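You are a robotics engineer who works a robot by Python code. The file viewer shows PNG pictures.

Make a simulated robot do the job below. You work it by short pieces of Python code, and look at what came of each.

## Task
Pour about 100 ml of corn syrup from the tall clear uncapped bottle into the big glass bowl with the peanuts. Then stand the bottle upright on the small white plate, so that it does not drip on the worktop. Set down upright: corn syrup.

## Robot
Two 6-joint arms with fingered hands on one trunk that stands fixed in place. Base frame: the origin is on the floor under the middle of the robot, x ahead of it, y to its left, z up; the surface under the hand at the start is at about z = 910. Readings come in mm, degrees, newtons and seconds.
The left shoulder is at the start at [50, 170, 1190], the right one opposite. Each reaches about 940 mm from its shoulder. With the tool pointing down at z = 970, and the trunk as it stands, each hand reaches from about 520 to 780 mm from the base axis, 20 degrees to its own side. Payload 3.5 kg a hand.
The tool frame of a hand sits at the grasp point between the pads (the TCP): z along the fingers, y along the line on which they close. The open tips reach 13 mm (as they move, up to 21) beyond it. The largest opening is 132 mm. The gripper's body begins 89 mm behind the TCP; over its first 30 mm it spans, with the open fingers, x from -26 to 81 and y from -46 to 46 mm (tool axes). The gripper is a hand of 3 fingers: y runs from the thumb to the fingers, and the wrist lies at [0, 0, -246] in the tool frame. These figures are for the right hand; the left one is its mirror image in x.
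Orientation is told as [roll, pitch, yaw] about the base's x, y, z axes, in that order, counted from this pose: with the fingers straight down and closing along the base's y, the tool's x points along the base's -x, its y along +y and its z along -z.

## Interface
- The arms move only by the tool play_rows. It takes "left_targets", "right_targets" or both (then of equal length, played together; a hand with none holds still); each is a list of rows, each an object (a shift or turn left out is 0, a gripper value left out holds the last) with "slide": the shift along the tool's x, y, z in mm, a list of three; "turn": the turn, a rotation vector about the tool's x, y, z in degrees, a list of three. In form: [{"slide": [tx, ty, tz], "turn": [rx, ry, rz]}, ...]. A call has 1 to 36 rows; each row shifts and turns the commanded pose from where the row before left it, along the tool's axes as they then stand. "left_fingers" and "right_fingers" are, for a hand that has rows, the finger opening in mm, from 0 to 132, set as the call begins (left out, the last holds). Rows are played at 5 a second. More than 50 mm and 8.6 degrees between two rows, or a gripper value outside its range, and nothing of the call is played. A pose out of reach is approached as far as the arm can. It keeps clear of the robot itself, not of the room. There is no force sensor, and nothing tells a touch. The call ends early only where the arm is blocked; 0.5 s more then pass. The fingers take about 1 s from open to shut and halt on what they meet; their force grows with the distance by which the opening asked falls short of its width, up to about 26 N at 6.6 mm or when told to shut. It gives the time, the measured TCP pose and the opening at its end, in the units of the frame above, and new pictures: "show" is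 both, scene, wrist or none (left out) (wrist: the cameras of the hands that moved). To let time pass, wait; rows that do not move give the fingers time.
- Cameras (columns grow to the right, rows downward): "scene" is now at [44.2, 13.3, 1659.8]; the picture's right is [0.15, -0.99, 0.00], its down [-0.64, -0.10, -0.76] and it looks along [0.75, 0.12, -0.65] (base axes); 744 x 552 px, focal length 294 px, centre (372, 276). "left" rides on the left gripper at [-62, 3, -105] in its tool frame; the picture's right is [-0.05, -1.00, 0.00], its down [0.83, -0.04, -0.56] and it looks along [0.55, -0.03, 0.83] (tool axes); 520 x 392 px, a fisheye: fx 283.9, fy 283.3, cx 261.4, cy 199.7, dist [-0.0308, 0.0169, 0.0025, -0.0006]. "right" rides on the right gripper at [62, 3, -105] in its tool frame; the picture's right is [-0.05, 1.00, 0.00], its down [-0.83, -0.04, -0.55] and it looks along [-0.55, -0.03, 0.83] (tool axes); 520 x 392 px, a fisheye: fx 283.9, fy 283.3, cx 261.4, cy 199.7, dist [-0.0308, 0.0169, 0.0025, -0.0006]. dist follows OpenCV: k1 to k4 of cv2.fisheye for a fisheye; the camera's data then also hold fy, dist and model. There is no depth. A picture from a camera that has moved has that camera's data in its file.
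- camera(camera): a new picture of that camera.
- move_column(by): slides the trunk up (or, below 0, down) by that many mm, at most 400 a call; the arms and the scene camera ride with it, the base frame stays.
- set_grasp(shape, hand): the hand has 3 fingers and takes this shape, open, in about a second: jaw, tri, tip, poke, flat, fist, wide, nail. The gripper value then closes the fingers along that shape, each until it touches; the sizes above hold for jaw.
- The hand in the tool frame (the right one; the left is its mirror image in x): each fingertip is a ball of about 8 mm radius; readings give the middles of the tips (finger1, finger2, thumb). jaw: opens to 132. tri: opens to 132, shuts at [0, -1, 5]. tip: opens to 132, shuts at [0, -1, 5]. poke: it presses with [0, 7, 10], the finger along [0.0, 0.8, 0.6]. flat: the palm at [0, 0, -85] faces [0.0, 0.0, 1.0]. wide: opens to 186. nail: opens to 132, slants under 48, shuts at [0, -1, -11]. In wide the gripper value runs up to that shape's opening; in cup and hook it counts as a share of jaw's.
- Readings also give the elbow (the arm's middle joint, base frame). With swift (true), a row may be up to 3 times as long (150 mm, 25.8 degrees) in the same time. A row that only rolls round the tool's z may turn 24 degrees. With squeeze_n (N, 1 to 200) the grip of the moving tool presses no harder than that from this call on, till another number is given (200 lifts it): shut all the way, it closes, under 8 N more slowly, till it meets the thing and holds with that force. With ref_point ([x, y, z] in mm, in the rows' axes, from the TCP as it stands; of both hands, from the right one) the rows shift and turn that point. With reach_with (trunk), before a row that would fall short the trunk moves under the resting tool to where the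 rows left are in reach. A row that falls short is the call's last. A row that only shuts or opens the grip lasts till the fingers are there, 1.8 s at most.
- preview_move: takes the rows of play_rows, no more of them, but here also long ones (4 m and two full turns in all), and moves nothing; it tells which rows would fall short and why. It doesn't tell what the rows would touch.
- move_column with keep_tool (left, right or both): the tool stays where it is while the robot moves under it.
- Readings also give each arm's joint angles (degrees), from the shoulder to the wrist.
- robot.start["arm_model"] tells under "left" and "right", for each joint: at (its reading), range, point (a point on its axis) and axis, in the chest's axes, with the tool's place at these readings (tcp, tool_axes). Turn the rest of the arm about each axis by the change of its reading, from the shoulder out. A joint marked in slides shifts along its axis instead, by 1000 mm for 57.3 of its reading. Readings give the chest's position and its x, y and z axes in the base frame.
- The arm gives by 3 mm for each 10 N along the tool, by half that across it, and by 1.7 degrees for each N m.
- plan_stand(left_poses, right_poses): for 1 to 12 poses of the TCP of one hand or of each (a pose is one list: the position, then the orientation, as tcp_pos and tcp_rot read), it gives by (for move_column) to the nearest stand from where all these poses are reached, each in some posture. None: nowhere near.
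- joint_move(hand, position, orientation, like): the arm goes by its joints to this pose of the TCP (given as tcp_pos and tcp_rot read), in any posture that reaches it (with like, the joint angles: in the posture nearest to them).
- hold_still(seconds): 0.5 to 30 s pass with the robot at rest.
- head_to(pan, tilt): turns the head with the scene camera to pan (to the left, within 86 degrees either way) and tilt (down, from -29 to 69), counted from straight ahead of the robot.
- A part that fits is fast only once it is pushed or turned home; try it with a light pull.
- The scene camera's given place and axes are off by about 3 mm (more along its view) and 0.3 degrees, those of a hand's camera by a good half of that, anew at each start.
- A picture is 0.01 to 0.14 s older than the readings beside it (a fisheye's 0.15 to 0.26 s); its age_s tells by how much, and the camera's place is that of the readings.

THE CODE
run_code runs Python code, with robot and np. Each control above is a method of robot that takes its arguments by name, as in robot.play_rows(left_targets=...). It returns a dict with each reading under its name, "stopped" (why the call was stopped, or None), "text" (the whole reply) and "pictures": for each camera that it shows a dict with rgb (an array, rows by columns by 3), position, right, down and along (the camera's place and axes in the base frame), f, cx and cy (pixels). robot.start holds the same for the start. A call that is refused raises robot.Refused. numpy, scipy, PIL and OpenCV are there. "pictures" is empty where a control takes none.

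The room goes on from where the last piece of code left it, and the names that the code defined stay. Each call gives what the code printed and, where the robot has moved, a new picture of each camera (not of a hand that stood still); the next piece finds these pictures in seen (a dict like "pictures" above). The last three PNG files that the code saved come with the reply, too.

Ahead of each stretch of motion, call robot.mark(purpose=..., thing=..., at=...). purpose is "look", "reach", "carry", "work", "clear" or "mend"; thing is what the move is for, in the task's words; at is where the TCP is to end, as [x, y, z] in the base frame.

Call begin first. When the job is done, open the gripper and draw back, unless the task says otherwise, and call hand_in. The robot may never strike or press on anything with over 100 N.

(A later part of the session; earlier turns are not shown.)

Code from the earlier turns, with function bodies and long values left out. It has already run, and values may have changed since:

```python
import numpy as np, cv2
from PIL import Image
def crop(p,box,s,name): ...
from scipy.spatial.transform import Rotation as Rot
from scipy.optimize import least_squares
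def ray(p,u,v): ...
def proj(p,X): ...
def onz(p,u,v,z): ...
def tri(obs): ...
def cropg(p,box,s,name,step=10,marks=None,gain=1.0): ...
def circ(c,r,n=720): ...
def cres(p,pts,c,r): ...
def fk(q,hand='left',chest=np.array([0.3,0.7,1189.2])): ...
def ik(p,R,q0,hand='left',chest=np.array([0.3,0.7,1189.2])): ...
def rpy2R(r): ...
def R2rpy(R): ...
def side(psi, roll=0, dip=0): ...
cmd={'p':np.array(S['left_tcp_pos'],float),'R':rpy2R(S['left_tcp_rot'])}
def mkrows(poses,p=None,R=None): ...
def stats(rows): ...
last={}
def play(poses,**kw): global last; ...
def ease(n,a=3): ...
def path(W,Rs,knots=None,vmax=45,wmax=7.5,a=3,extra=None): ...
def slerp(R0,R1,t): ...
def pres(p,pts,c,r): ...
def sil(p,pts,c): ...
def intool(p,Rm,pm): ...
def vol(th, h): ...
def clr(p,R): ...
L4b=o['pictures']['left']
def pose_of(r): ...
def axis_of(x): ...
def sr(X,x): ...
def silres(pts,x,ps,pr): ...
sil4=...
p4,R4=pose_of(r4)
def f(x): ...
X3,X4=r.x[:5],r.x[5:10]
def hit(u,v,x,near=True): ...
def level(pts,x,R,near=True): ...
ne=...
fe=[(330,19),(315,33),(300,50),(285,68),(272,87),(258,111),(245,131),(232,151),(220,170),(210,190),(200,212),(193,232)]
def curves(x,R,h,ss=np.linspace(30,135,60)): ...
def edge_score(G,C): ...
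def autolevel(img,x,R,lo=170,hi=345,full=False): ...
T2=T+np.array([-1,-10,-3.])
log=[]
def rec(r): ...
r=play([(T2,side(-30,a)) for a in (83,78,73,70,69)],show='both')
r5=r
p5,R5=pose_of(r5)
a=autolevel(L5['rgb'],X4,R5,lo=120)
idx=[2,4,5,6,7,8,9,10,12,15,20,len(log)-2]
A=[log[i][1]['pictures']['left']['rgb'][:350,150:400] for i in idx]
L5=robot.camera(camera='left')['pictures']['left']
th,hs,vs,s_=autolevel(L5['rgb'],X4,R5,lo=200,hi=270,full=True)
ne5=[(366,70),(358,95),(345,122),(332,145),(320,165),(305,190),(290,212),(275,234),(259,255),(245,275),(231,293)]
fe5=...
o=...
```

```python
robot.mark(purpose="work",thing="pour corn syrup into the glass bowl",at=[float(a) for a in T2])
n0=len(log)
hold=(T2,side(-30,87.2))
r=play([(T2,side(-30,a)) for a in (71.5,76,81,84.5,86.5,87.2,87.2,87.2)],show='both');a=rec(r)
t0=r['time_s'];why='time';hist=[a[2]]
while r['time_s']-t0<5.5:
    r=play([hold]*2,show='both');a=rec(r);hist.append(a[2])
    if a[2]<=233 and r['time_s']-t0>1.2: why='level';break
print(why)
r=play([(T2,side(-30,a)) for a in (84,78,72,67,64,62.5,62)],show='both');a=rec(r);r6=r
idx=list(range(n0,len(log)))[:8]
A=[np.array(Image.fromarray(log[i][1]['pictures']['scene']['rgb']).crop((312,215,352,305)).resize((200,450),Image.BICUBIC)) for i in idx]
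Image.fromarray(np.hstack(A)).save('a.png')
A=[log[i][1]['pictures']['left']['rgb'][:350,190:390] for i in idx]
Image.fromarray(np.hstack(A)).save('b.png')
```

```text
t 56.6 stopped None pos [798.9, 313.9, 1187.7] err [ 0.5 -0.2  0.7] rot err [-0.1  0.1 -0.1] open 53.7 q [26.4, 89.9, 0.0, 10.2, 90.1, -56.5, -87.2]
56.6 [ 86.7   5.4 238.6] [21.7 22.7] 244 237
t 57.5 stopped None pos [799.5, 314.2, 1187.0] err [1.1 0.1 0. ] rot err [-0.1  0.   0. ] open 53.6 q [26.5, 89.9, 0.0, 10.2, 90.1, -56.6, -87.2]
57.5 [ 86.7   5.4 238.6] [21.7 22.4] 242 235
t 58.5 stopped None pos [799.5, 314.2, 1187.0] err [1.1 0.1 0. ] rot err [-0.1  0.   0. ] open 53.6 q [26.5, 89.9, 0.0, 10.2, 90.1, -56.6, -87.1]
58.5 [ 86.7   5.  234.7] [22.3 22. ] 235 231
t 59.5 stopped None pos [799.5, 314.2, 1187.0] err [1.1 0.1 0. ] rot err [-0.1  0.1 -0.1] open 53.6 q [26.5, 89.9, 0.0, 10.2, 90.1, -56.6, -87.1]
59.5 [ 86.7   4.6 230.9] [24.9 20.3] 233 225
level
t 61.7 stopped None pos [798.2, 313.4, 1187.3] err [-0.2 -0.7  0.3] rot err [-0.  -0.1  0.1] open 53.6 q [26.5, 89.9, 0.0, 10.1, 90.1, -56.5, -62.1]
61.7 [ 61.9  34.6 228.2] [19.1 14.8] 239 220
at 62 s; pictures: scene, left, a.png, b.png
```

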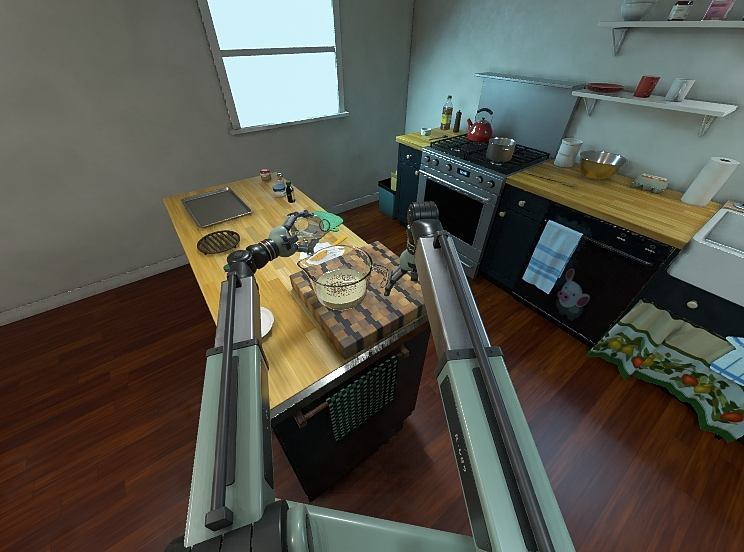

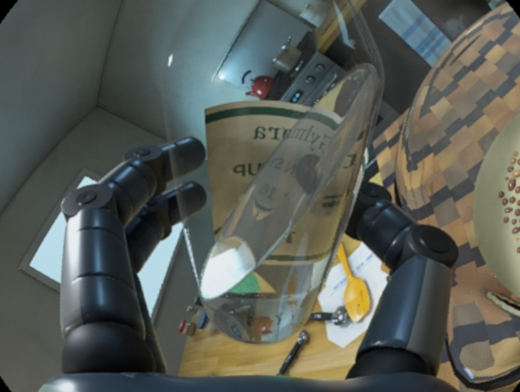

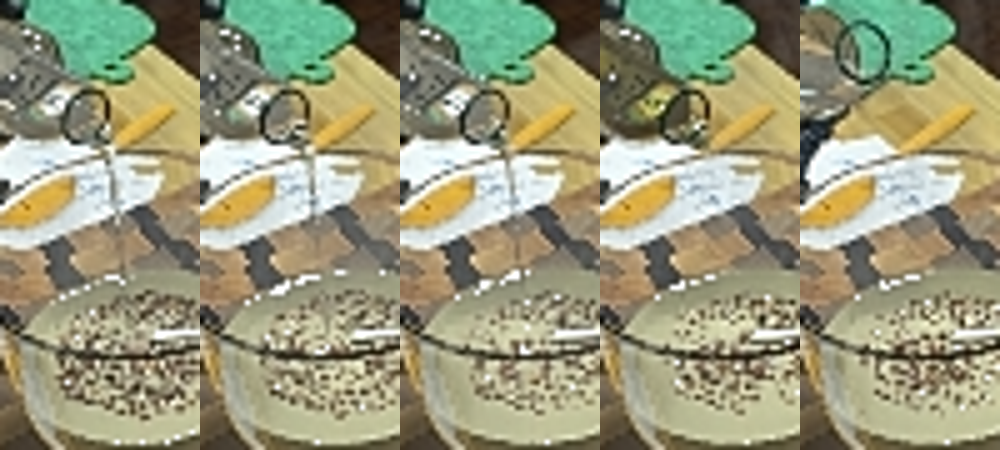

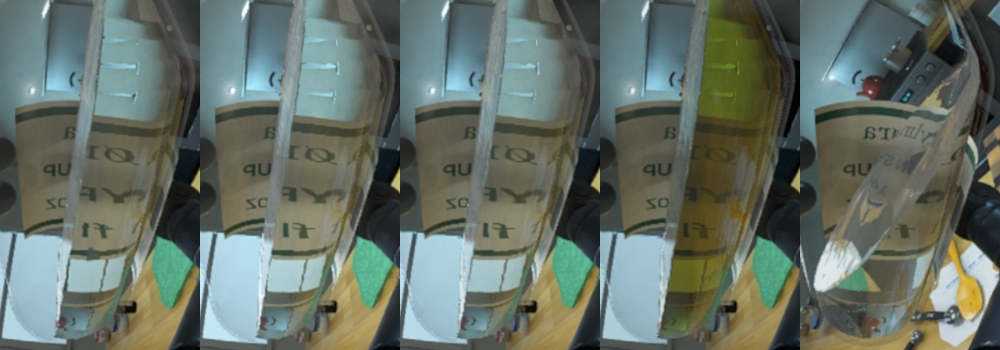

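```python
L6=robot.camera(camera='left')['pictures']['left'];p6,R6=pose_of(r6)
a=autolevel(L6['rgb'],X4,R6,lo=150,hi=280);print(a)
cropg(L6,(140,0,420,360),3,'a.png',step=20,marks=curves(X4,R6,a[1],np.linspace(10,145,14)),gain=1.3)
b,ax=axis_of(X4)
def upright(x,psi=-30):
    b,ax=axis_of(x);R=side(psi);v=R@ax;k=np.cross(v,[0,0,1]);return Rot.from_rotvec(k/np.linalg.norm(k)*np.arccos(v[2])).as_matrix()@R
Rp=upright(X4);print(Rp*100)
Pp=np.array([591,497,945.])-Rp@b;print(Pp)
W=[cmd['p'],[778,338,1203],[715,400,1198],[635,468,1140],[596,495,1065],Pp]
Rs=[cmd['R'],side(-30,36,2),side(-30,8,6),Rp,Rp,Rp]
poses=path(W,Rs,vmax=36,wmax=7,a=4)
q=np.array(last['left_joint angles'])
for p,R in poses:
    q=ik(p,R,q);print(p,q,clr(p,R))
print(robot.preview_move(left_targets=mkrows(poses))['text'])
```

```text
(np.float64(61.905376066404294), np.float64(33.79999999999981), np.float64(222.7929348496349), array([21.3, 20.5], dtype=float32), np.float64(222.7929348496349), np.float64(214.63275216168884))
[[-12.6  50.1  85.7]
 [  8.2  86.6 -49.4]
 [-98.9   0.8 -15. ]]
[ 601.6  492.7 1014.8]
[ 798.2  314.5 1188.1] [ 26.5  89.8   0.   10.2  90.  -56.5 -61. ] 20
[ 797.5  315.8 1190.7] [ 26.7  90.1   0.   10.2  89.6 -56.7 -57.8] 24
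[ 795.3  318.6 1194.6] [ 27.   90.6   0.   10.2  89.  -57.  -52.7] 30
[ 790.6  324.  1199. ] [ 27.7  91.2   0.   10.1  88.1 -57.7 -45.7] 39
[ 784.1  331.2 1202.1] [ 28.6  91.8   0.    9.9  87.2 -58.6 -38.4] 47
[ 776.7  339.4 1203. ] [ 29.6  92.1   0.    9.8  86.3 -59.8 -31.2] 48
[ 767.5  349.1 1202.7] [ 30.9  92.4   0.    9.7  85.4 -61.1 -24.2] 45
[ 756.   360.7 1202. ] [ 32.4  92.7   0.    9.4  84.5 -62.7 -17.2] 39
[ 741.7  374.7 1200.8] [ 34.3  93.    0.    9.2  83.6 -64.6 -10.2] 35
[ 721.7  393.7 1198.8] [ 37.   93.3   0.    8.9  82.5 -67.4  -3.4] 36
[ 697.8  415.5 1192. ] [ 40.1  93.1   0.    8.7  81.7 -70.7   0.3] 52
[ 675.3  435.2 1177.6] [ 43.   92.1   0.    8.4  81.3 -73.5   1.6] 75
[ 653.9  453.1 1159.7] [ 45.8  90.5   0.    8.2  81.3 -76.    1.5] 99
[ 633.7  468.9 1138.5] [ 48.4  88.5   0.    8.1  81.5 -78.3  -0.2] 121
[ 615.2  482.1 1114.3] [ 50.7  86.    0.    8.1  81.9 -80.2  -3. ] 138
[ 600.2  492.2 1086.5] [ 52.6  83.2   0.    8.2  82.2 -81.6  -6.1] 151
[ 596.1  495.  1056.5] [ 53.1  80.2   0.    8.4  82.6 -81.8  -9.2] 151
[ 597.5  494.4 1034.2] [ 52.9  78.    0.    8.7  83.  -81.3 -11.4] 150
[ 600.1  493.3 1020.3] [ 52.7  76.6   0.    8.9  83.2 -80.9 -12.7] 150
[ 601.6  492.7 1014.8] [ 52.5  76.1   0.    9.   83.3 -80.7 -13.2] 150
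every row is in reach
left fingertips at the last pose, as now bent (base frame): [[623.0, 517.0, 1026.0], [621.0, 520.0, 1003.0], [586.0, 458.0, 1014.0]]
at 67 s; pictures: scene, a.png
```

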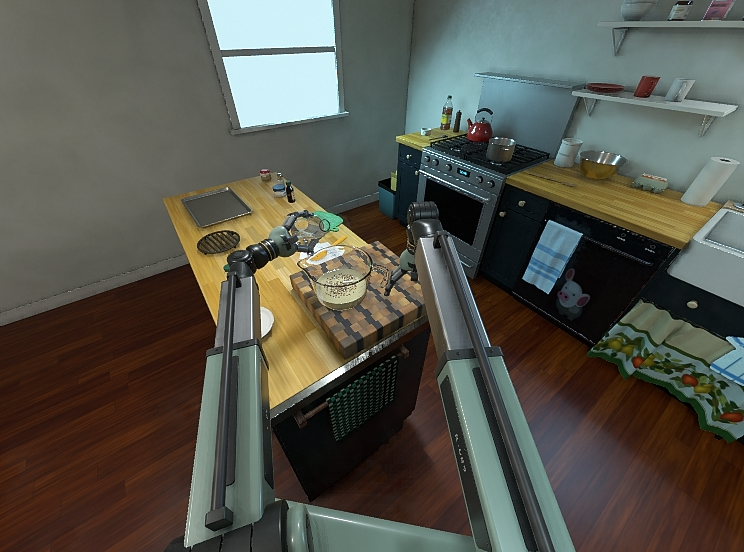

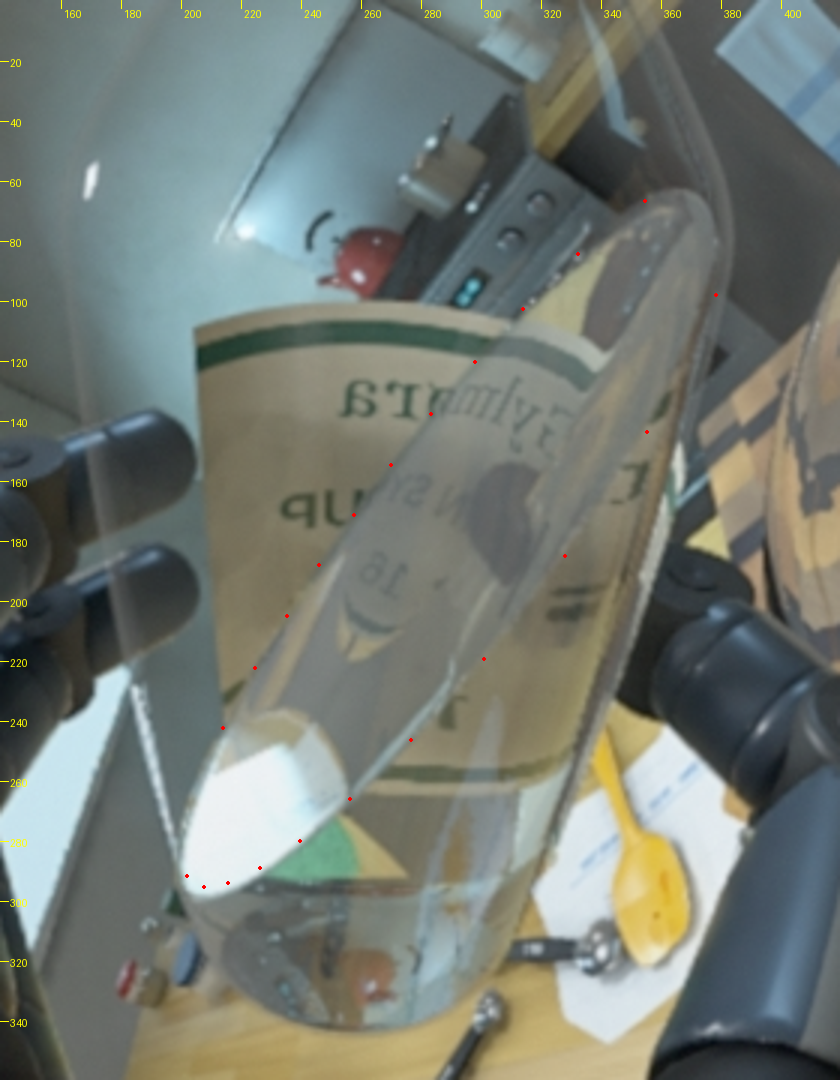

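```python
Pp=np.array([591,497,941.])-Rp@b
W=[cmd['p'],[778,338,1203],[715,400,1198],[640,462,1140],Pp+[2,-2,55],Pp]
poses=path(W,Rs,vmax=36,wmax=7,a=4)
robot.mark(purpose="carry",thing="corn syrup bottle to the small white plate",at=[float(a) for a in Pp-[0,0,20]])
r=play(poses,show='both');r7=r;p7,R7=pose_of(r7)
s7=r['pictures']['scene'];L7=r['pictures']['left']
print(r['left_fingertips'])
cropg(L7,(0,0,520,392),2,'a.png',step=20,gain=1.2)
cropg(s7,(190,260,300,360),9,'b.png')
```

```text
t 72.0 stopped None pos [602.9, 492.3, 1011.2] err [ 1.3 -0.4  0.4] rot err [-0.1 -0.3 -0.3] open 53.4 q [52.5, 75.8, 0.0, 9.1, 83.7, -80.9, -13.8]
[[-12.3, 31.9, 4.5], [12.1, 33.0, 4.4], [0.2, -36.8, 4.3]]
at 72 s; pictures: scene, left, a.png, b.png
```

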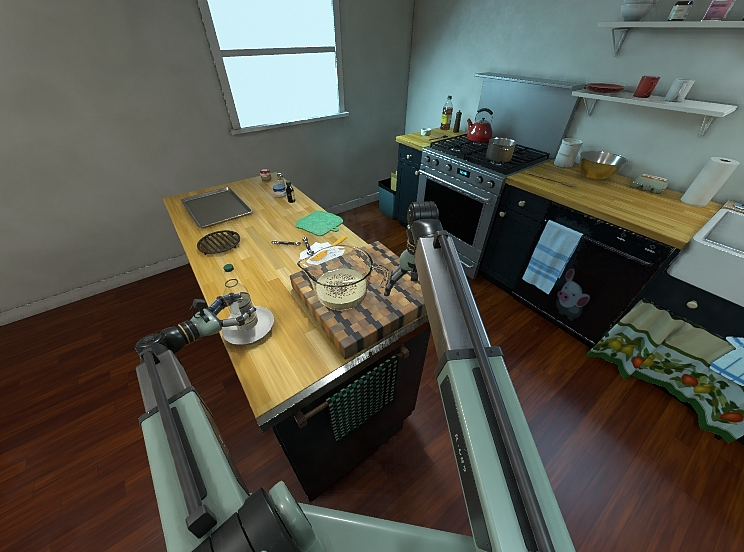

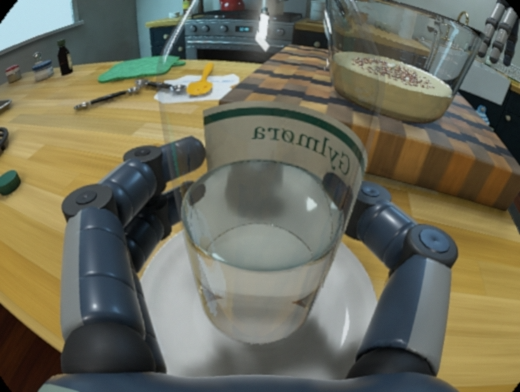

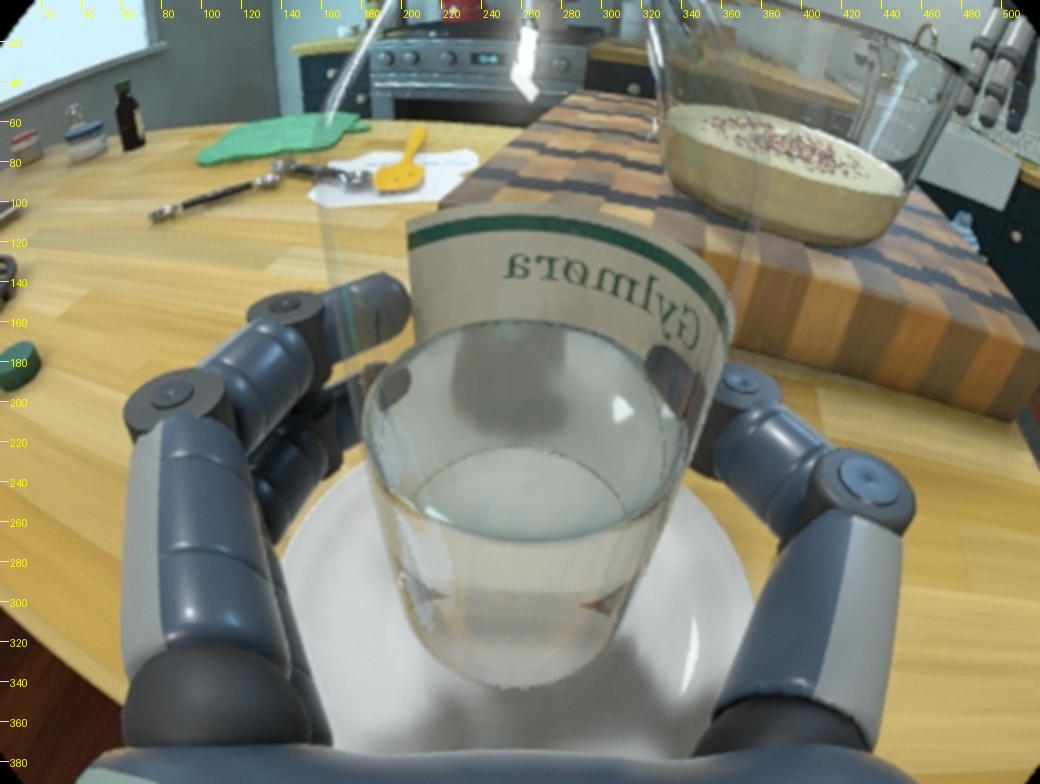

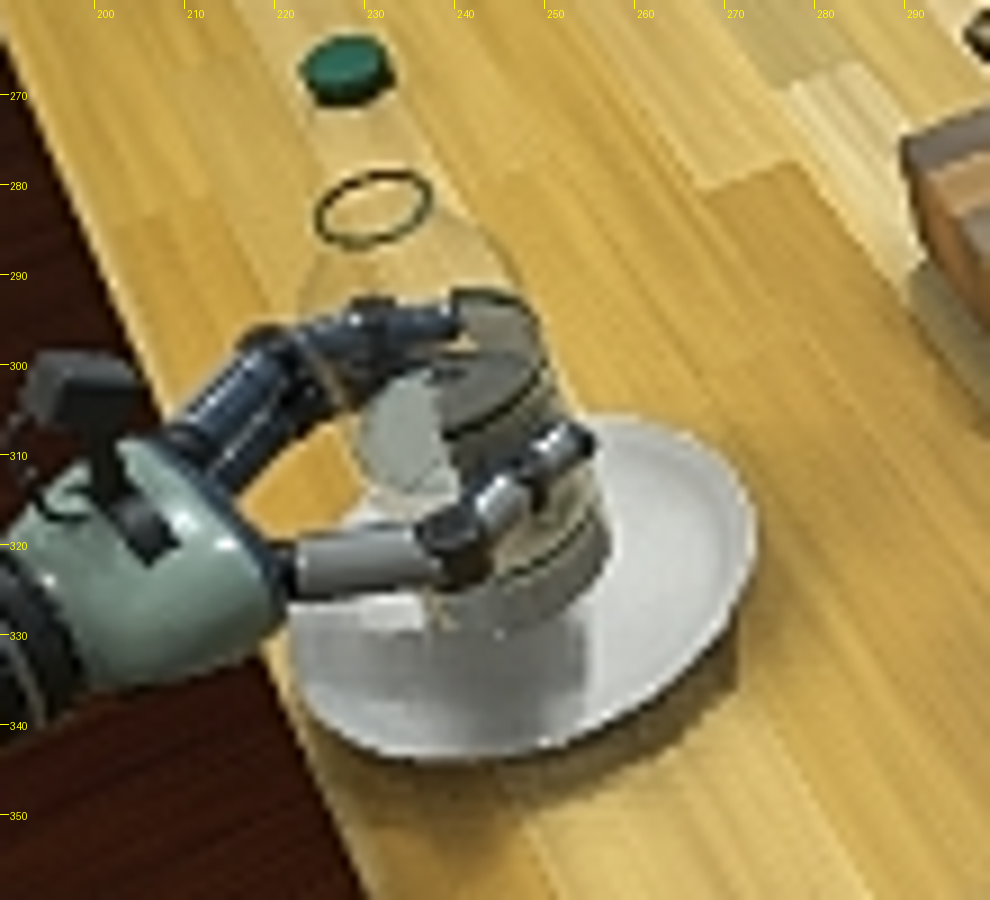

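```python
L7=robot.camera(camera='left')['pictures']['left']
b,ax=axis_of(X4)
print('mouth pred',proj(s7,p7+R7@(b+167.5*ax)),'seen (231,282.7)', 'base',p7+R7@b,'axis',R7@ax*100)
pl7=[(183,231),(160,248),(143,272),(345,244),(360,262),(371,286),(376,300)]
r_=least_squares(lambda x:pres(L7,pl7,[x[0],x[1],931.3],x[2]),[591,497,80],diff_step=1e-4);print('plate',r_.x,r_.fun)
li7=[(181,210),(188,191),(205,175),(230,163),(260,159),(290,164),(318,177),(336,195),(343,217),(337,240),(318,257),(290,268),(260,271),(230,266),(203,252),(186,232)]
th,h=level(li7[10:15],X4,R7);print(th,h);th,h=level(li7[1:8],X4,R7,False);print(th,h)
cropg(L7,(150,90,390,360),4,'a.png',marks=[np.array(li7),np.array(sil4)],gain=1.2)
```

```text
mouth pred [[231.8 282.4]] seen (231,282.7) base [592.8 496.5 941.4] axis [ -0.5   0.2 100. ]
plate [591.9 497.1  78.1] [-1.1  0.3  0.4  0.9  0.3 -1.   0.1]
0.3310970050169237 [69.2 69.7 69.3 68.7 67.9]
0.3310970050169237 [70.6 69.3 69.5 69.6 69.2 69.3 69.8]
at 76 s; pictures: a.png
```

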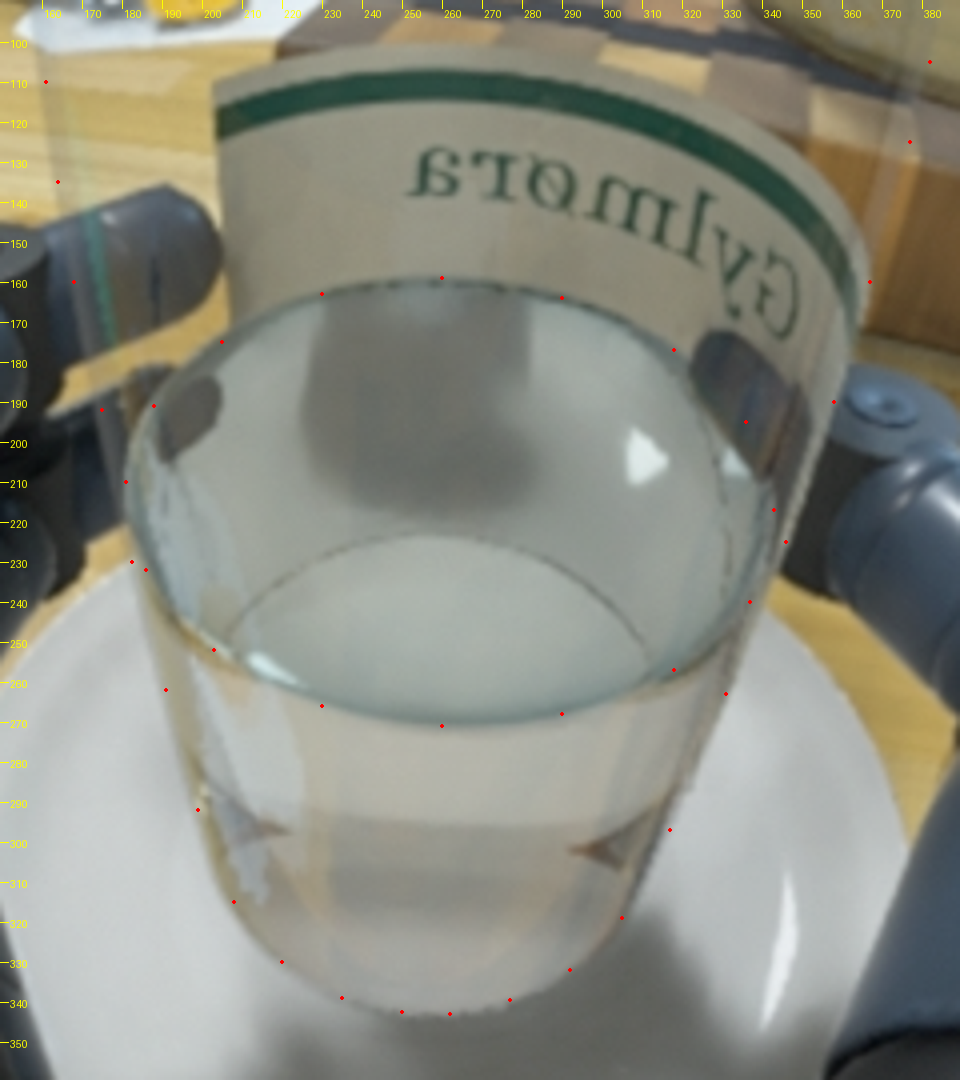

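```python
Pd=cmd['p']+[-1,0,-21.5]
robot.mark(purpose="carry",thing="corn syrup bottle onto the small white plate",at=[float(a) for a in Pd])
p_=cmd['p'].copy()
r=play([(p_+(Pd-p_)*t,Rp) for t in (.12,.34,.56,.74,.87,.95,1)],show='both');r8=r;p8,R8=pose_of(r8)
s8=r['pictures']['scene'];L8=r['pictures']['left']
print(r['left_fingertips'],'base',p8+R8@b)
def shift(A,B,box):
    a=cv2.cvtColor(A['rgb'],cv2.COLOR_RGB2GRAY).astype(np.float32);c=cv2.cvtColor(B['rgb'],cv2.COLOR_RGB2GRAY).astype(np.float32)
    x0,y0,x1,y1=box;w=np.array([[1,0,x0],[0,1,y0]],np.float32)
    cc,w=cv2.findTransformECC(a[y0:y1,x0:x1].copy(),c,w,cv2.MOTION_TRANSLATION,(3,100,1e-5),None,3)
    return round(cc,2),round(float(w[0,2]-x0),2),round(float(w[1,2]-y0),2)
print('label shift',shift(L7,L8,(245,104,320,150)))
cropg(L8,(150,90,390,380),4,'a.png',marks=[np.array(li7),np.array(sil4)],gain=1.2)
cropg(s8,(190,260,300,360),9,'b.png')
```

```text
t 77.4 stopped None pos [600.1, 493.1, 992.1] err [-0.5  0.4  2.8] rot err [-0.1 -0.4 -0.2] open 53.4 q [52.6, 73.8, 0.0, 9.3, 84.1, -80.9, -15.8]
[[-12.3, 31.9, 4.5], [12.1, 33.0, 4.4], [0.2, -36.8, 4.3]] base [590.1 497.3 922.3]
label shift (0.93, -0.02, -0.09)
at 78 s; pictures: scene, left, a.png, b.png
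```

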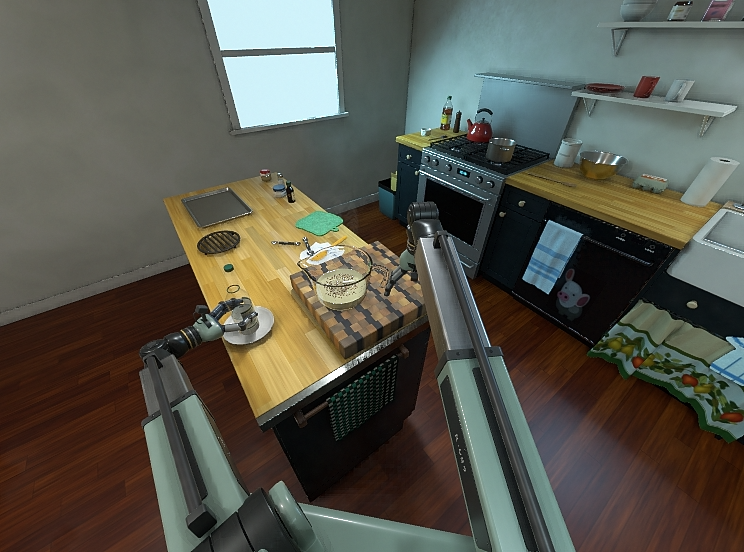

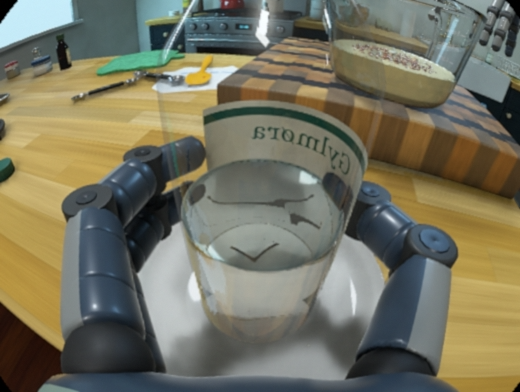

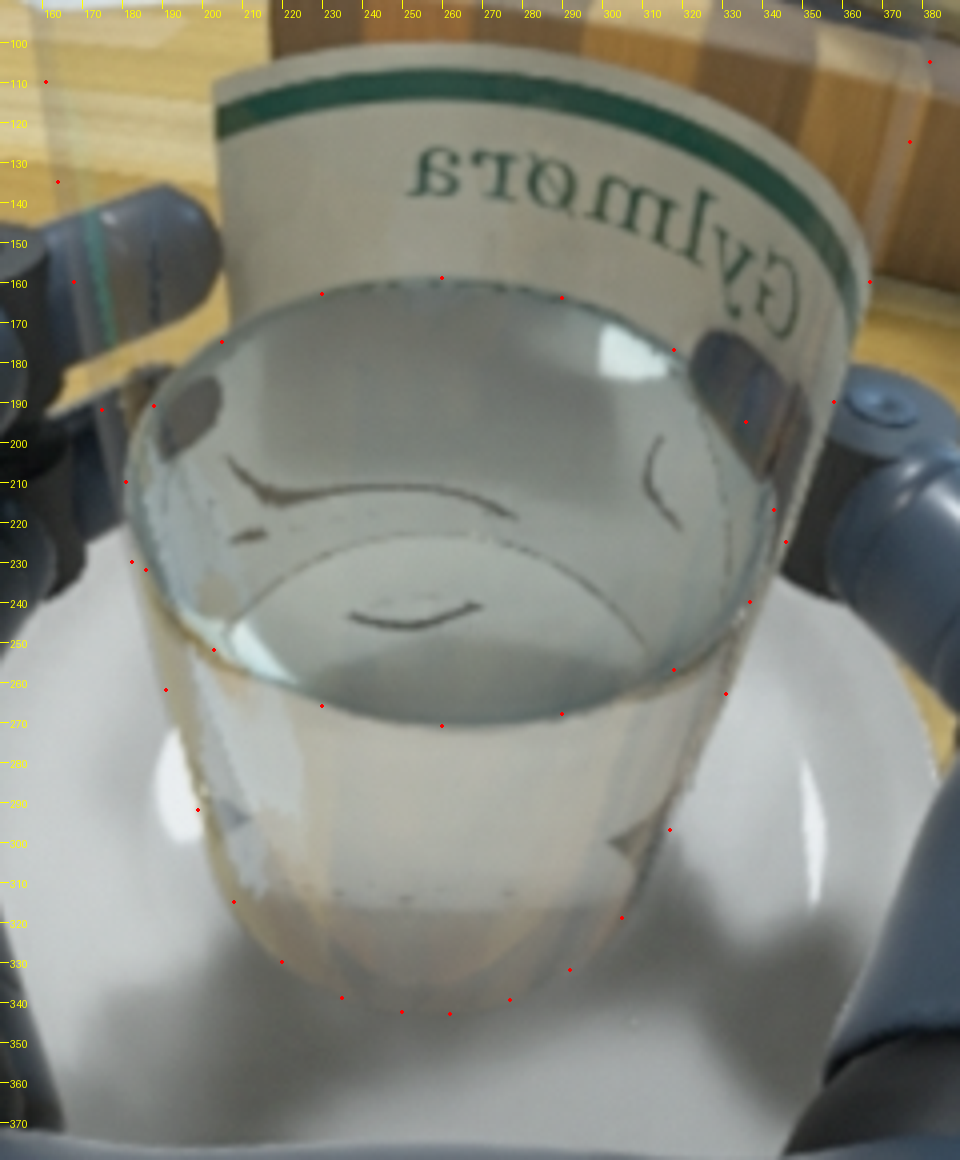

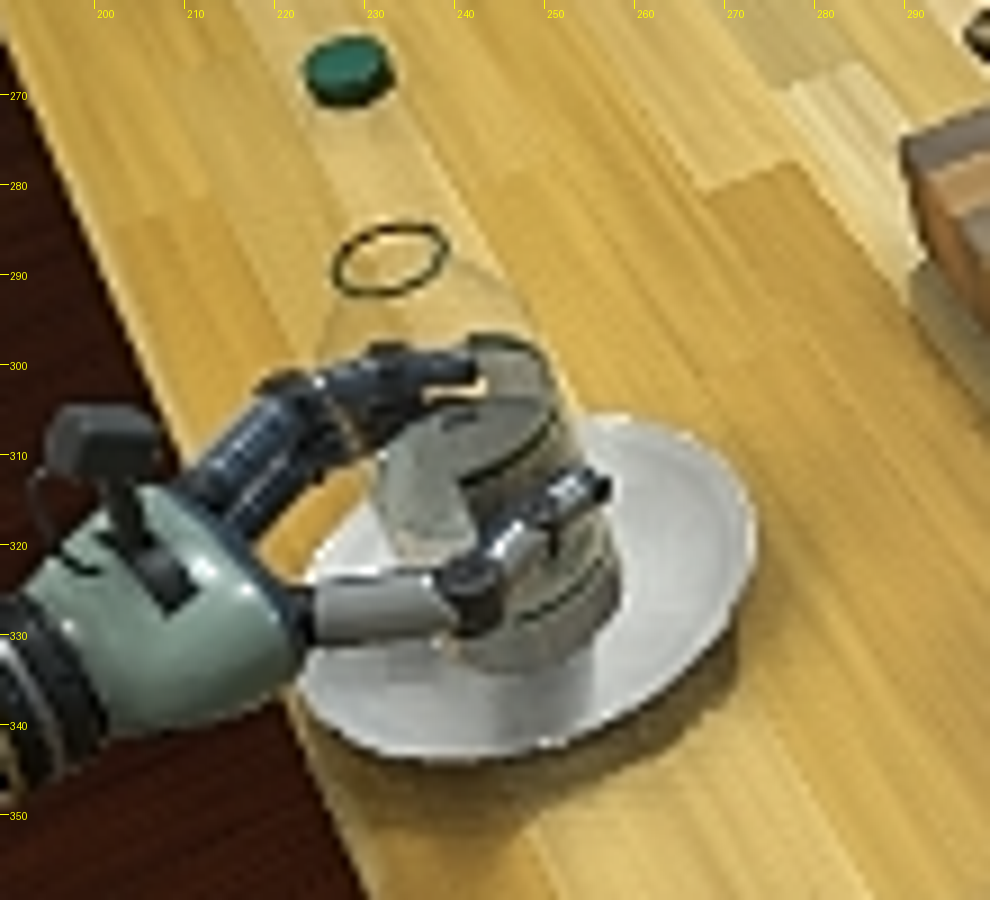

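```python
p_=cmd['p'].copy()
r=play([(p_+[0,0,-1.5],Rp),(p_+[0,0,-2.5],Rp)],show='both');r9=r;p9,R9=pose_of(r9)
s9=r['pictures']['scene'];L9=r['pictures']['left']
print(r['left_fingertips'],'base',p9+R9@b)
print('label shift',shift(L8,L9,(245,104,320,150)),'background',shift(L8,L9,(60,50,150,130)),shift(L8,L9,(400,110,500,190)))
print('mouth in scene',shift(s8,s9,(223,280,242,295)))
```

```text
t 81.6 stopped None pos [600.3, 493.1, 991.7] err [-0.3  0.4  4.9] rot err [-0.1 -0.5 -0.2] open 53.3 q [52.7, 73.7, 0.0, 9.3, 84.2, -80.9, -15.9]
[[-12.3, 31.9, 4.5], [12.1, 33.0, 4.4], [0.2, -36.8, 4.3]] base [590.4 497.3 921.8]
label shift (1.0, -0.04, -0.6) background (1.0, -0.04, 0.31) (1.0, 0.08, -0.21)
mouth in scene (0.99, -0.12, 0.1)
at 82 s; pictures: scene
```

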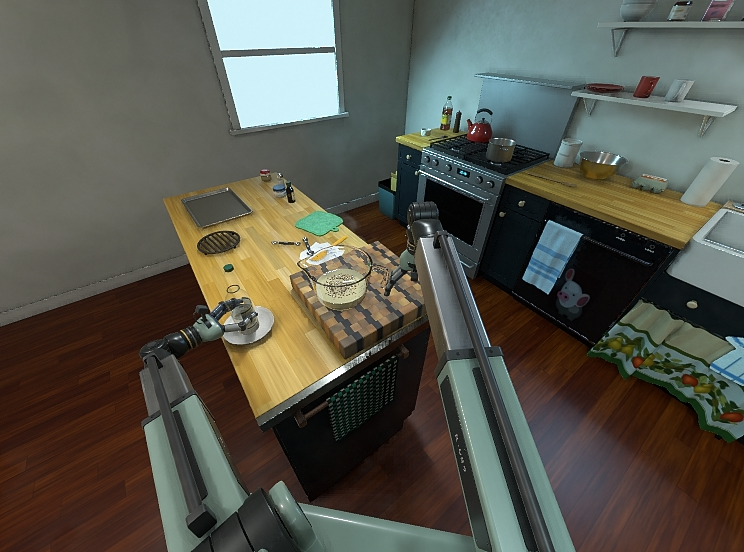

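```python
p_=cmd['p']+[0,0,3.5]
Pe=p_-135*Rp[:,2]+[0,0,15]
robot.mark(purpose="clear",thing="corn syrup bottle",at=[float(a) for a in Pe])
cmd_save=dict(cmd)
po=[(p_,Rp)]*4
cmd['p']=p_;po+=path([p_,p_-60*Rp[:,2],Pe],[Rp]*3,vmax=28);cmd.update(cmd_save)
r=play(po,left_fingers=120,show='both');r10=r
s10=r['pictures']['scene'];L10=r['pictures']['left']
cropg(L10,(0,0,520,392),2,'a.png',step=20)
cropg(s10,(190,220,400,430),5,'b.png')
```

```text
t 86.0 stopped None pos [484.2, 560.7, 1024.5] err [-0.7  1.4 -1. ] rot err [-0.  -0.2 -0.4] open 121.0 q [66.4, 77.1, 0.0, 8.8, 80.3, -94.5, -14.4]
at 86 s; pictures: scene, left, a.png, b.png
```

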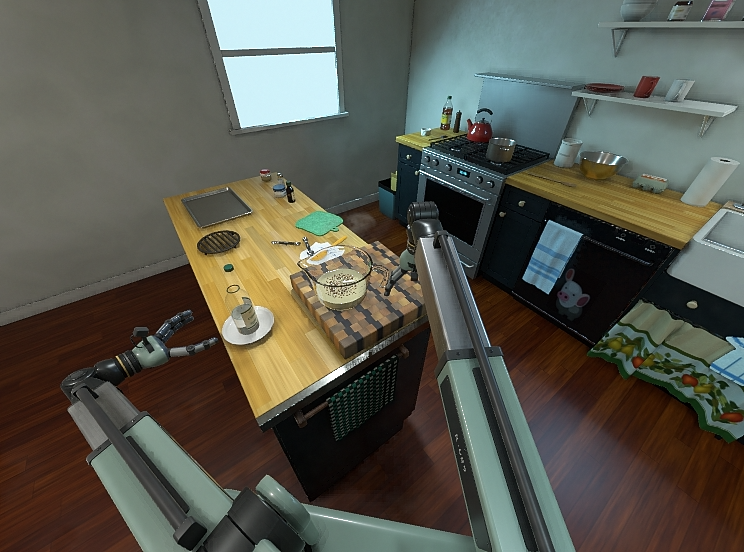

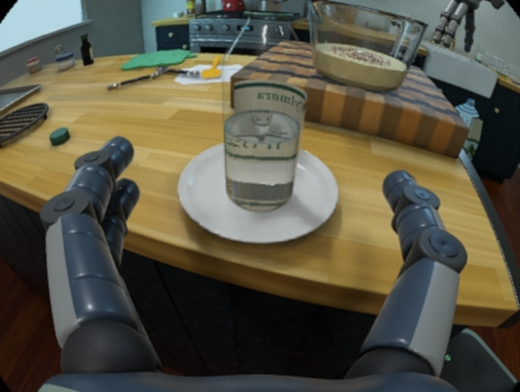

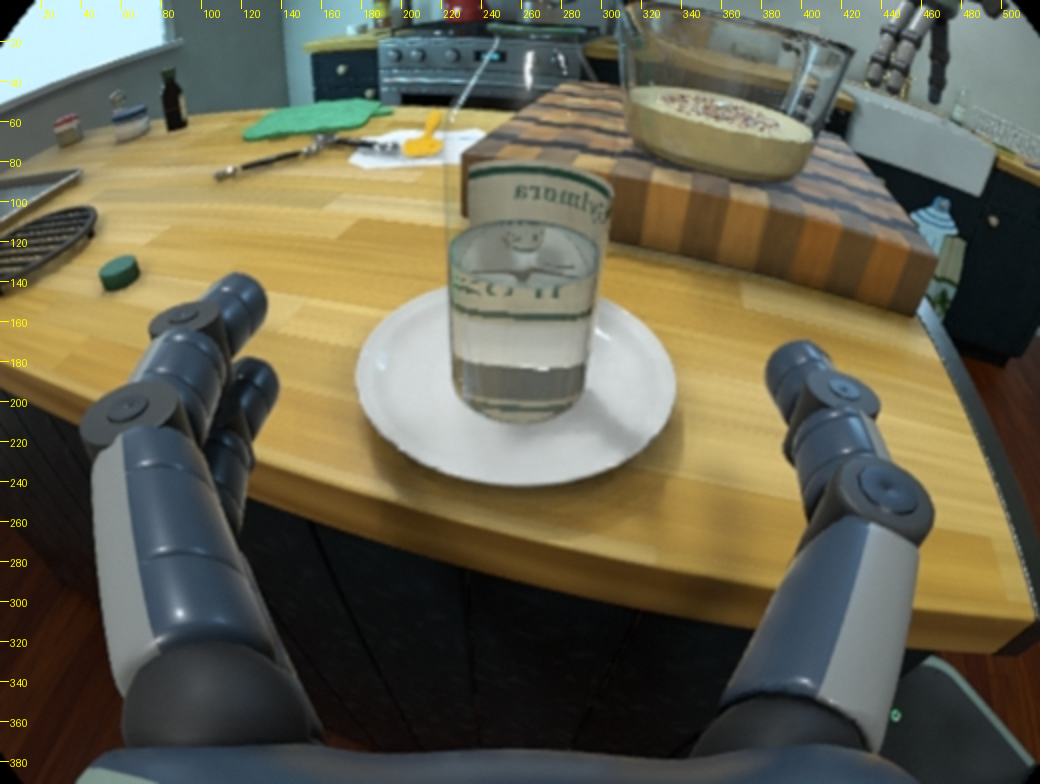

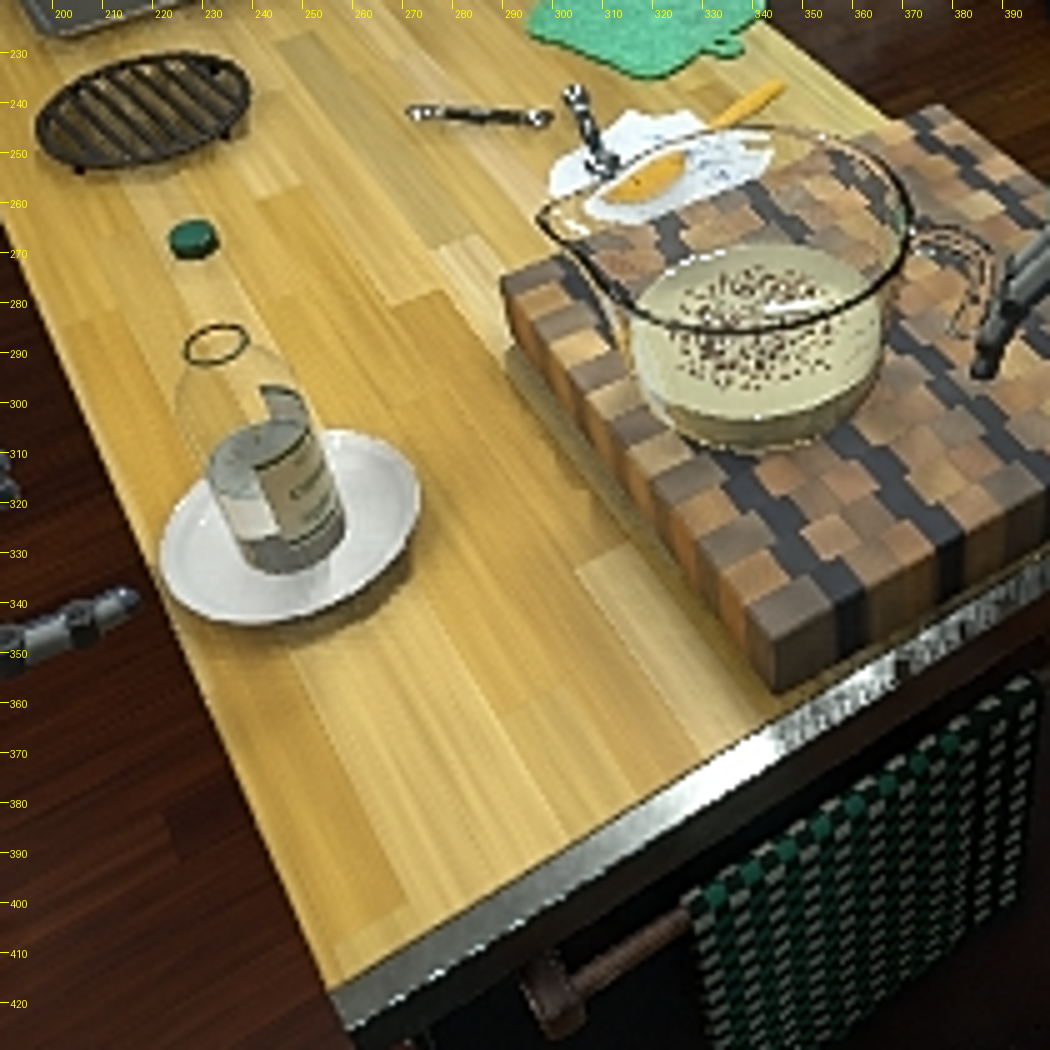

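```python
L10=robot.camera(camera='left')['pictures']['left']
c=[590.5,497]
cropg(L10,(200,0,330,225),5,'a.png',marks=[proj(L10,circ([*c,922+z],32,36)) for z in (0,71,)]+[proj(L10,circ([*c,922+167.5],17,20))])
```

```text
at 90 s; pictures: a.png
```

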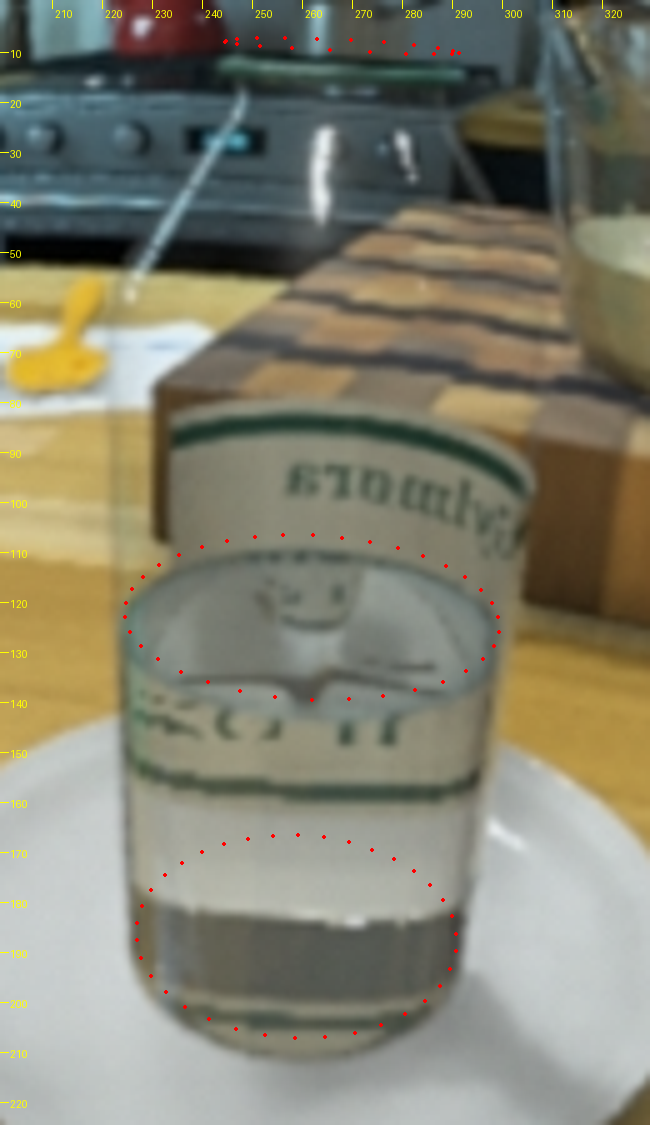

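Request:
hand_in()

```text
Handed in.
```

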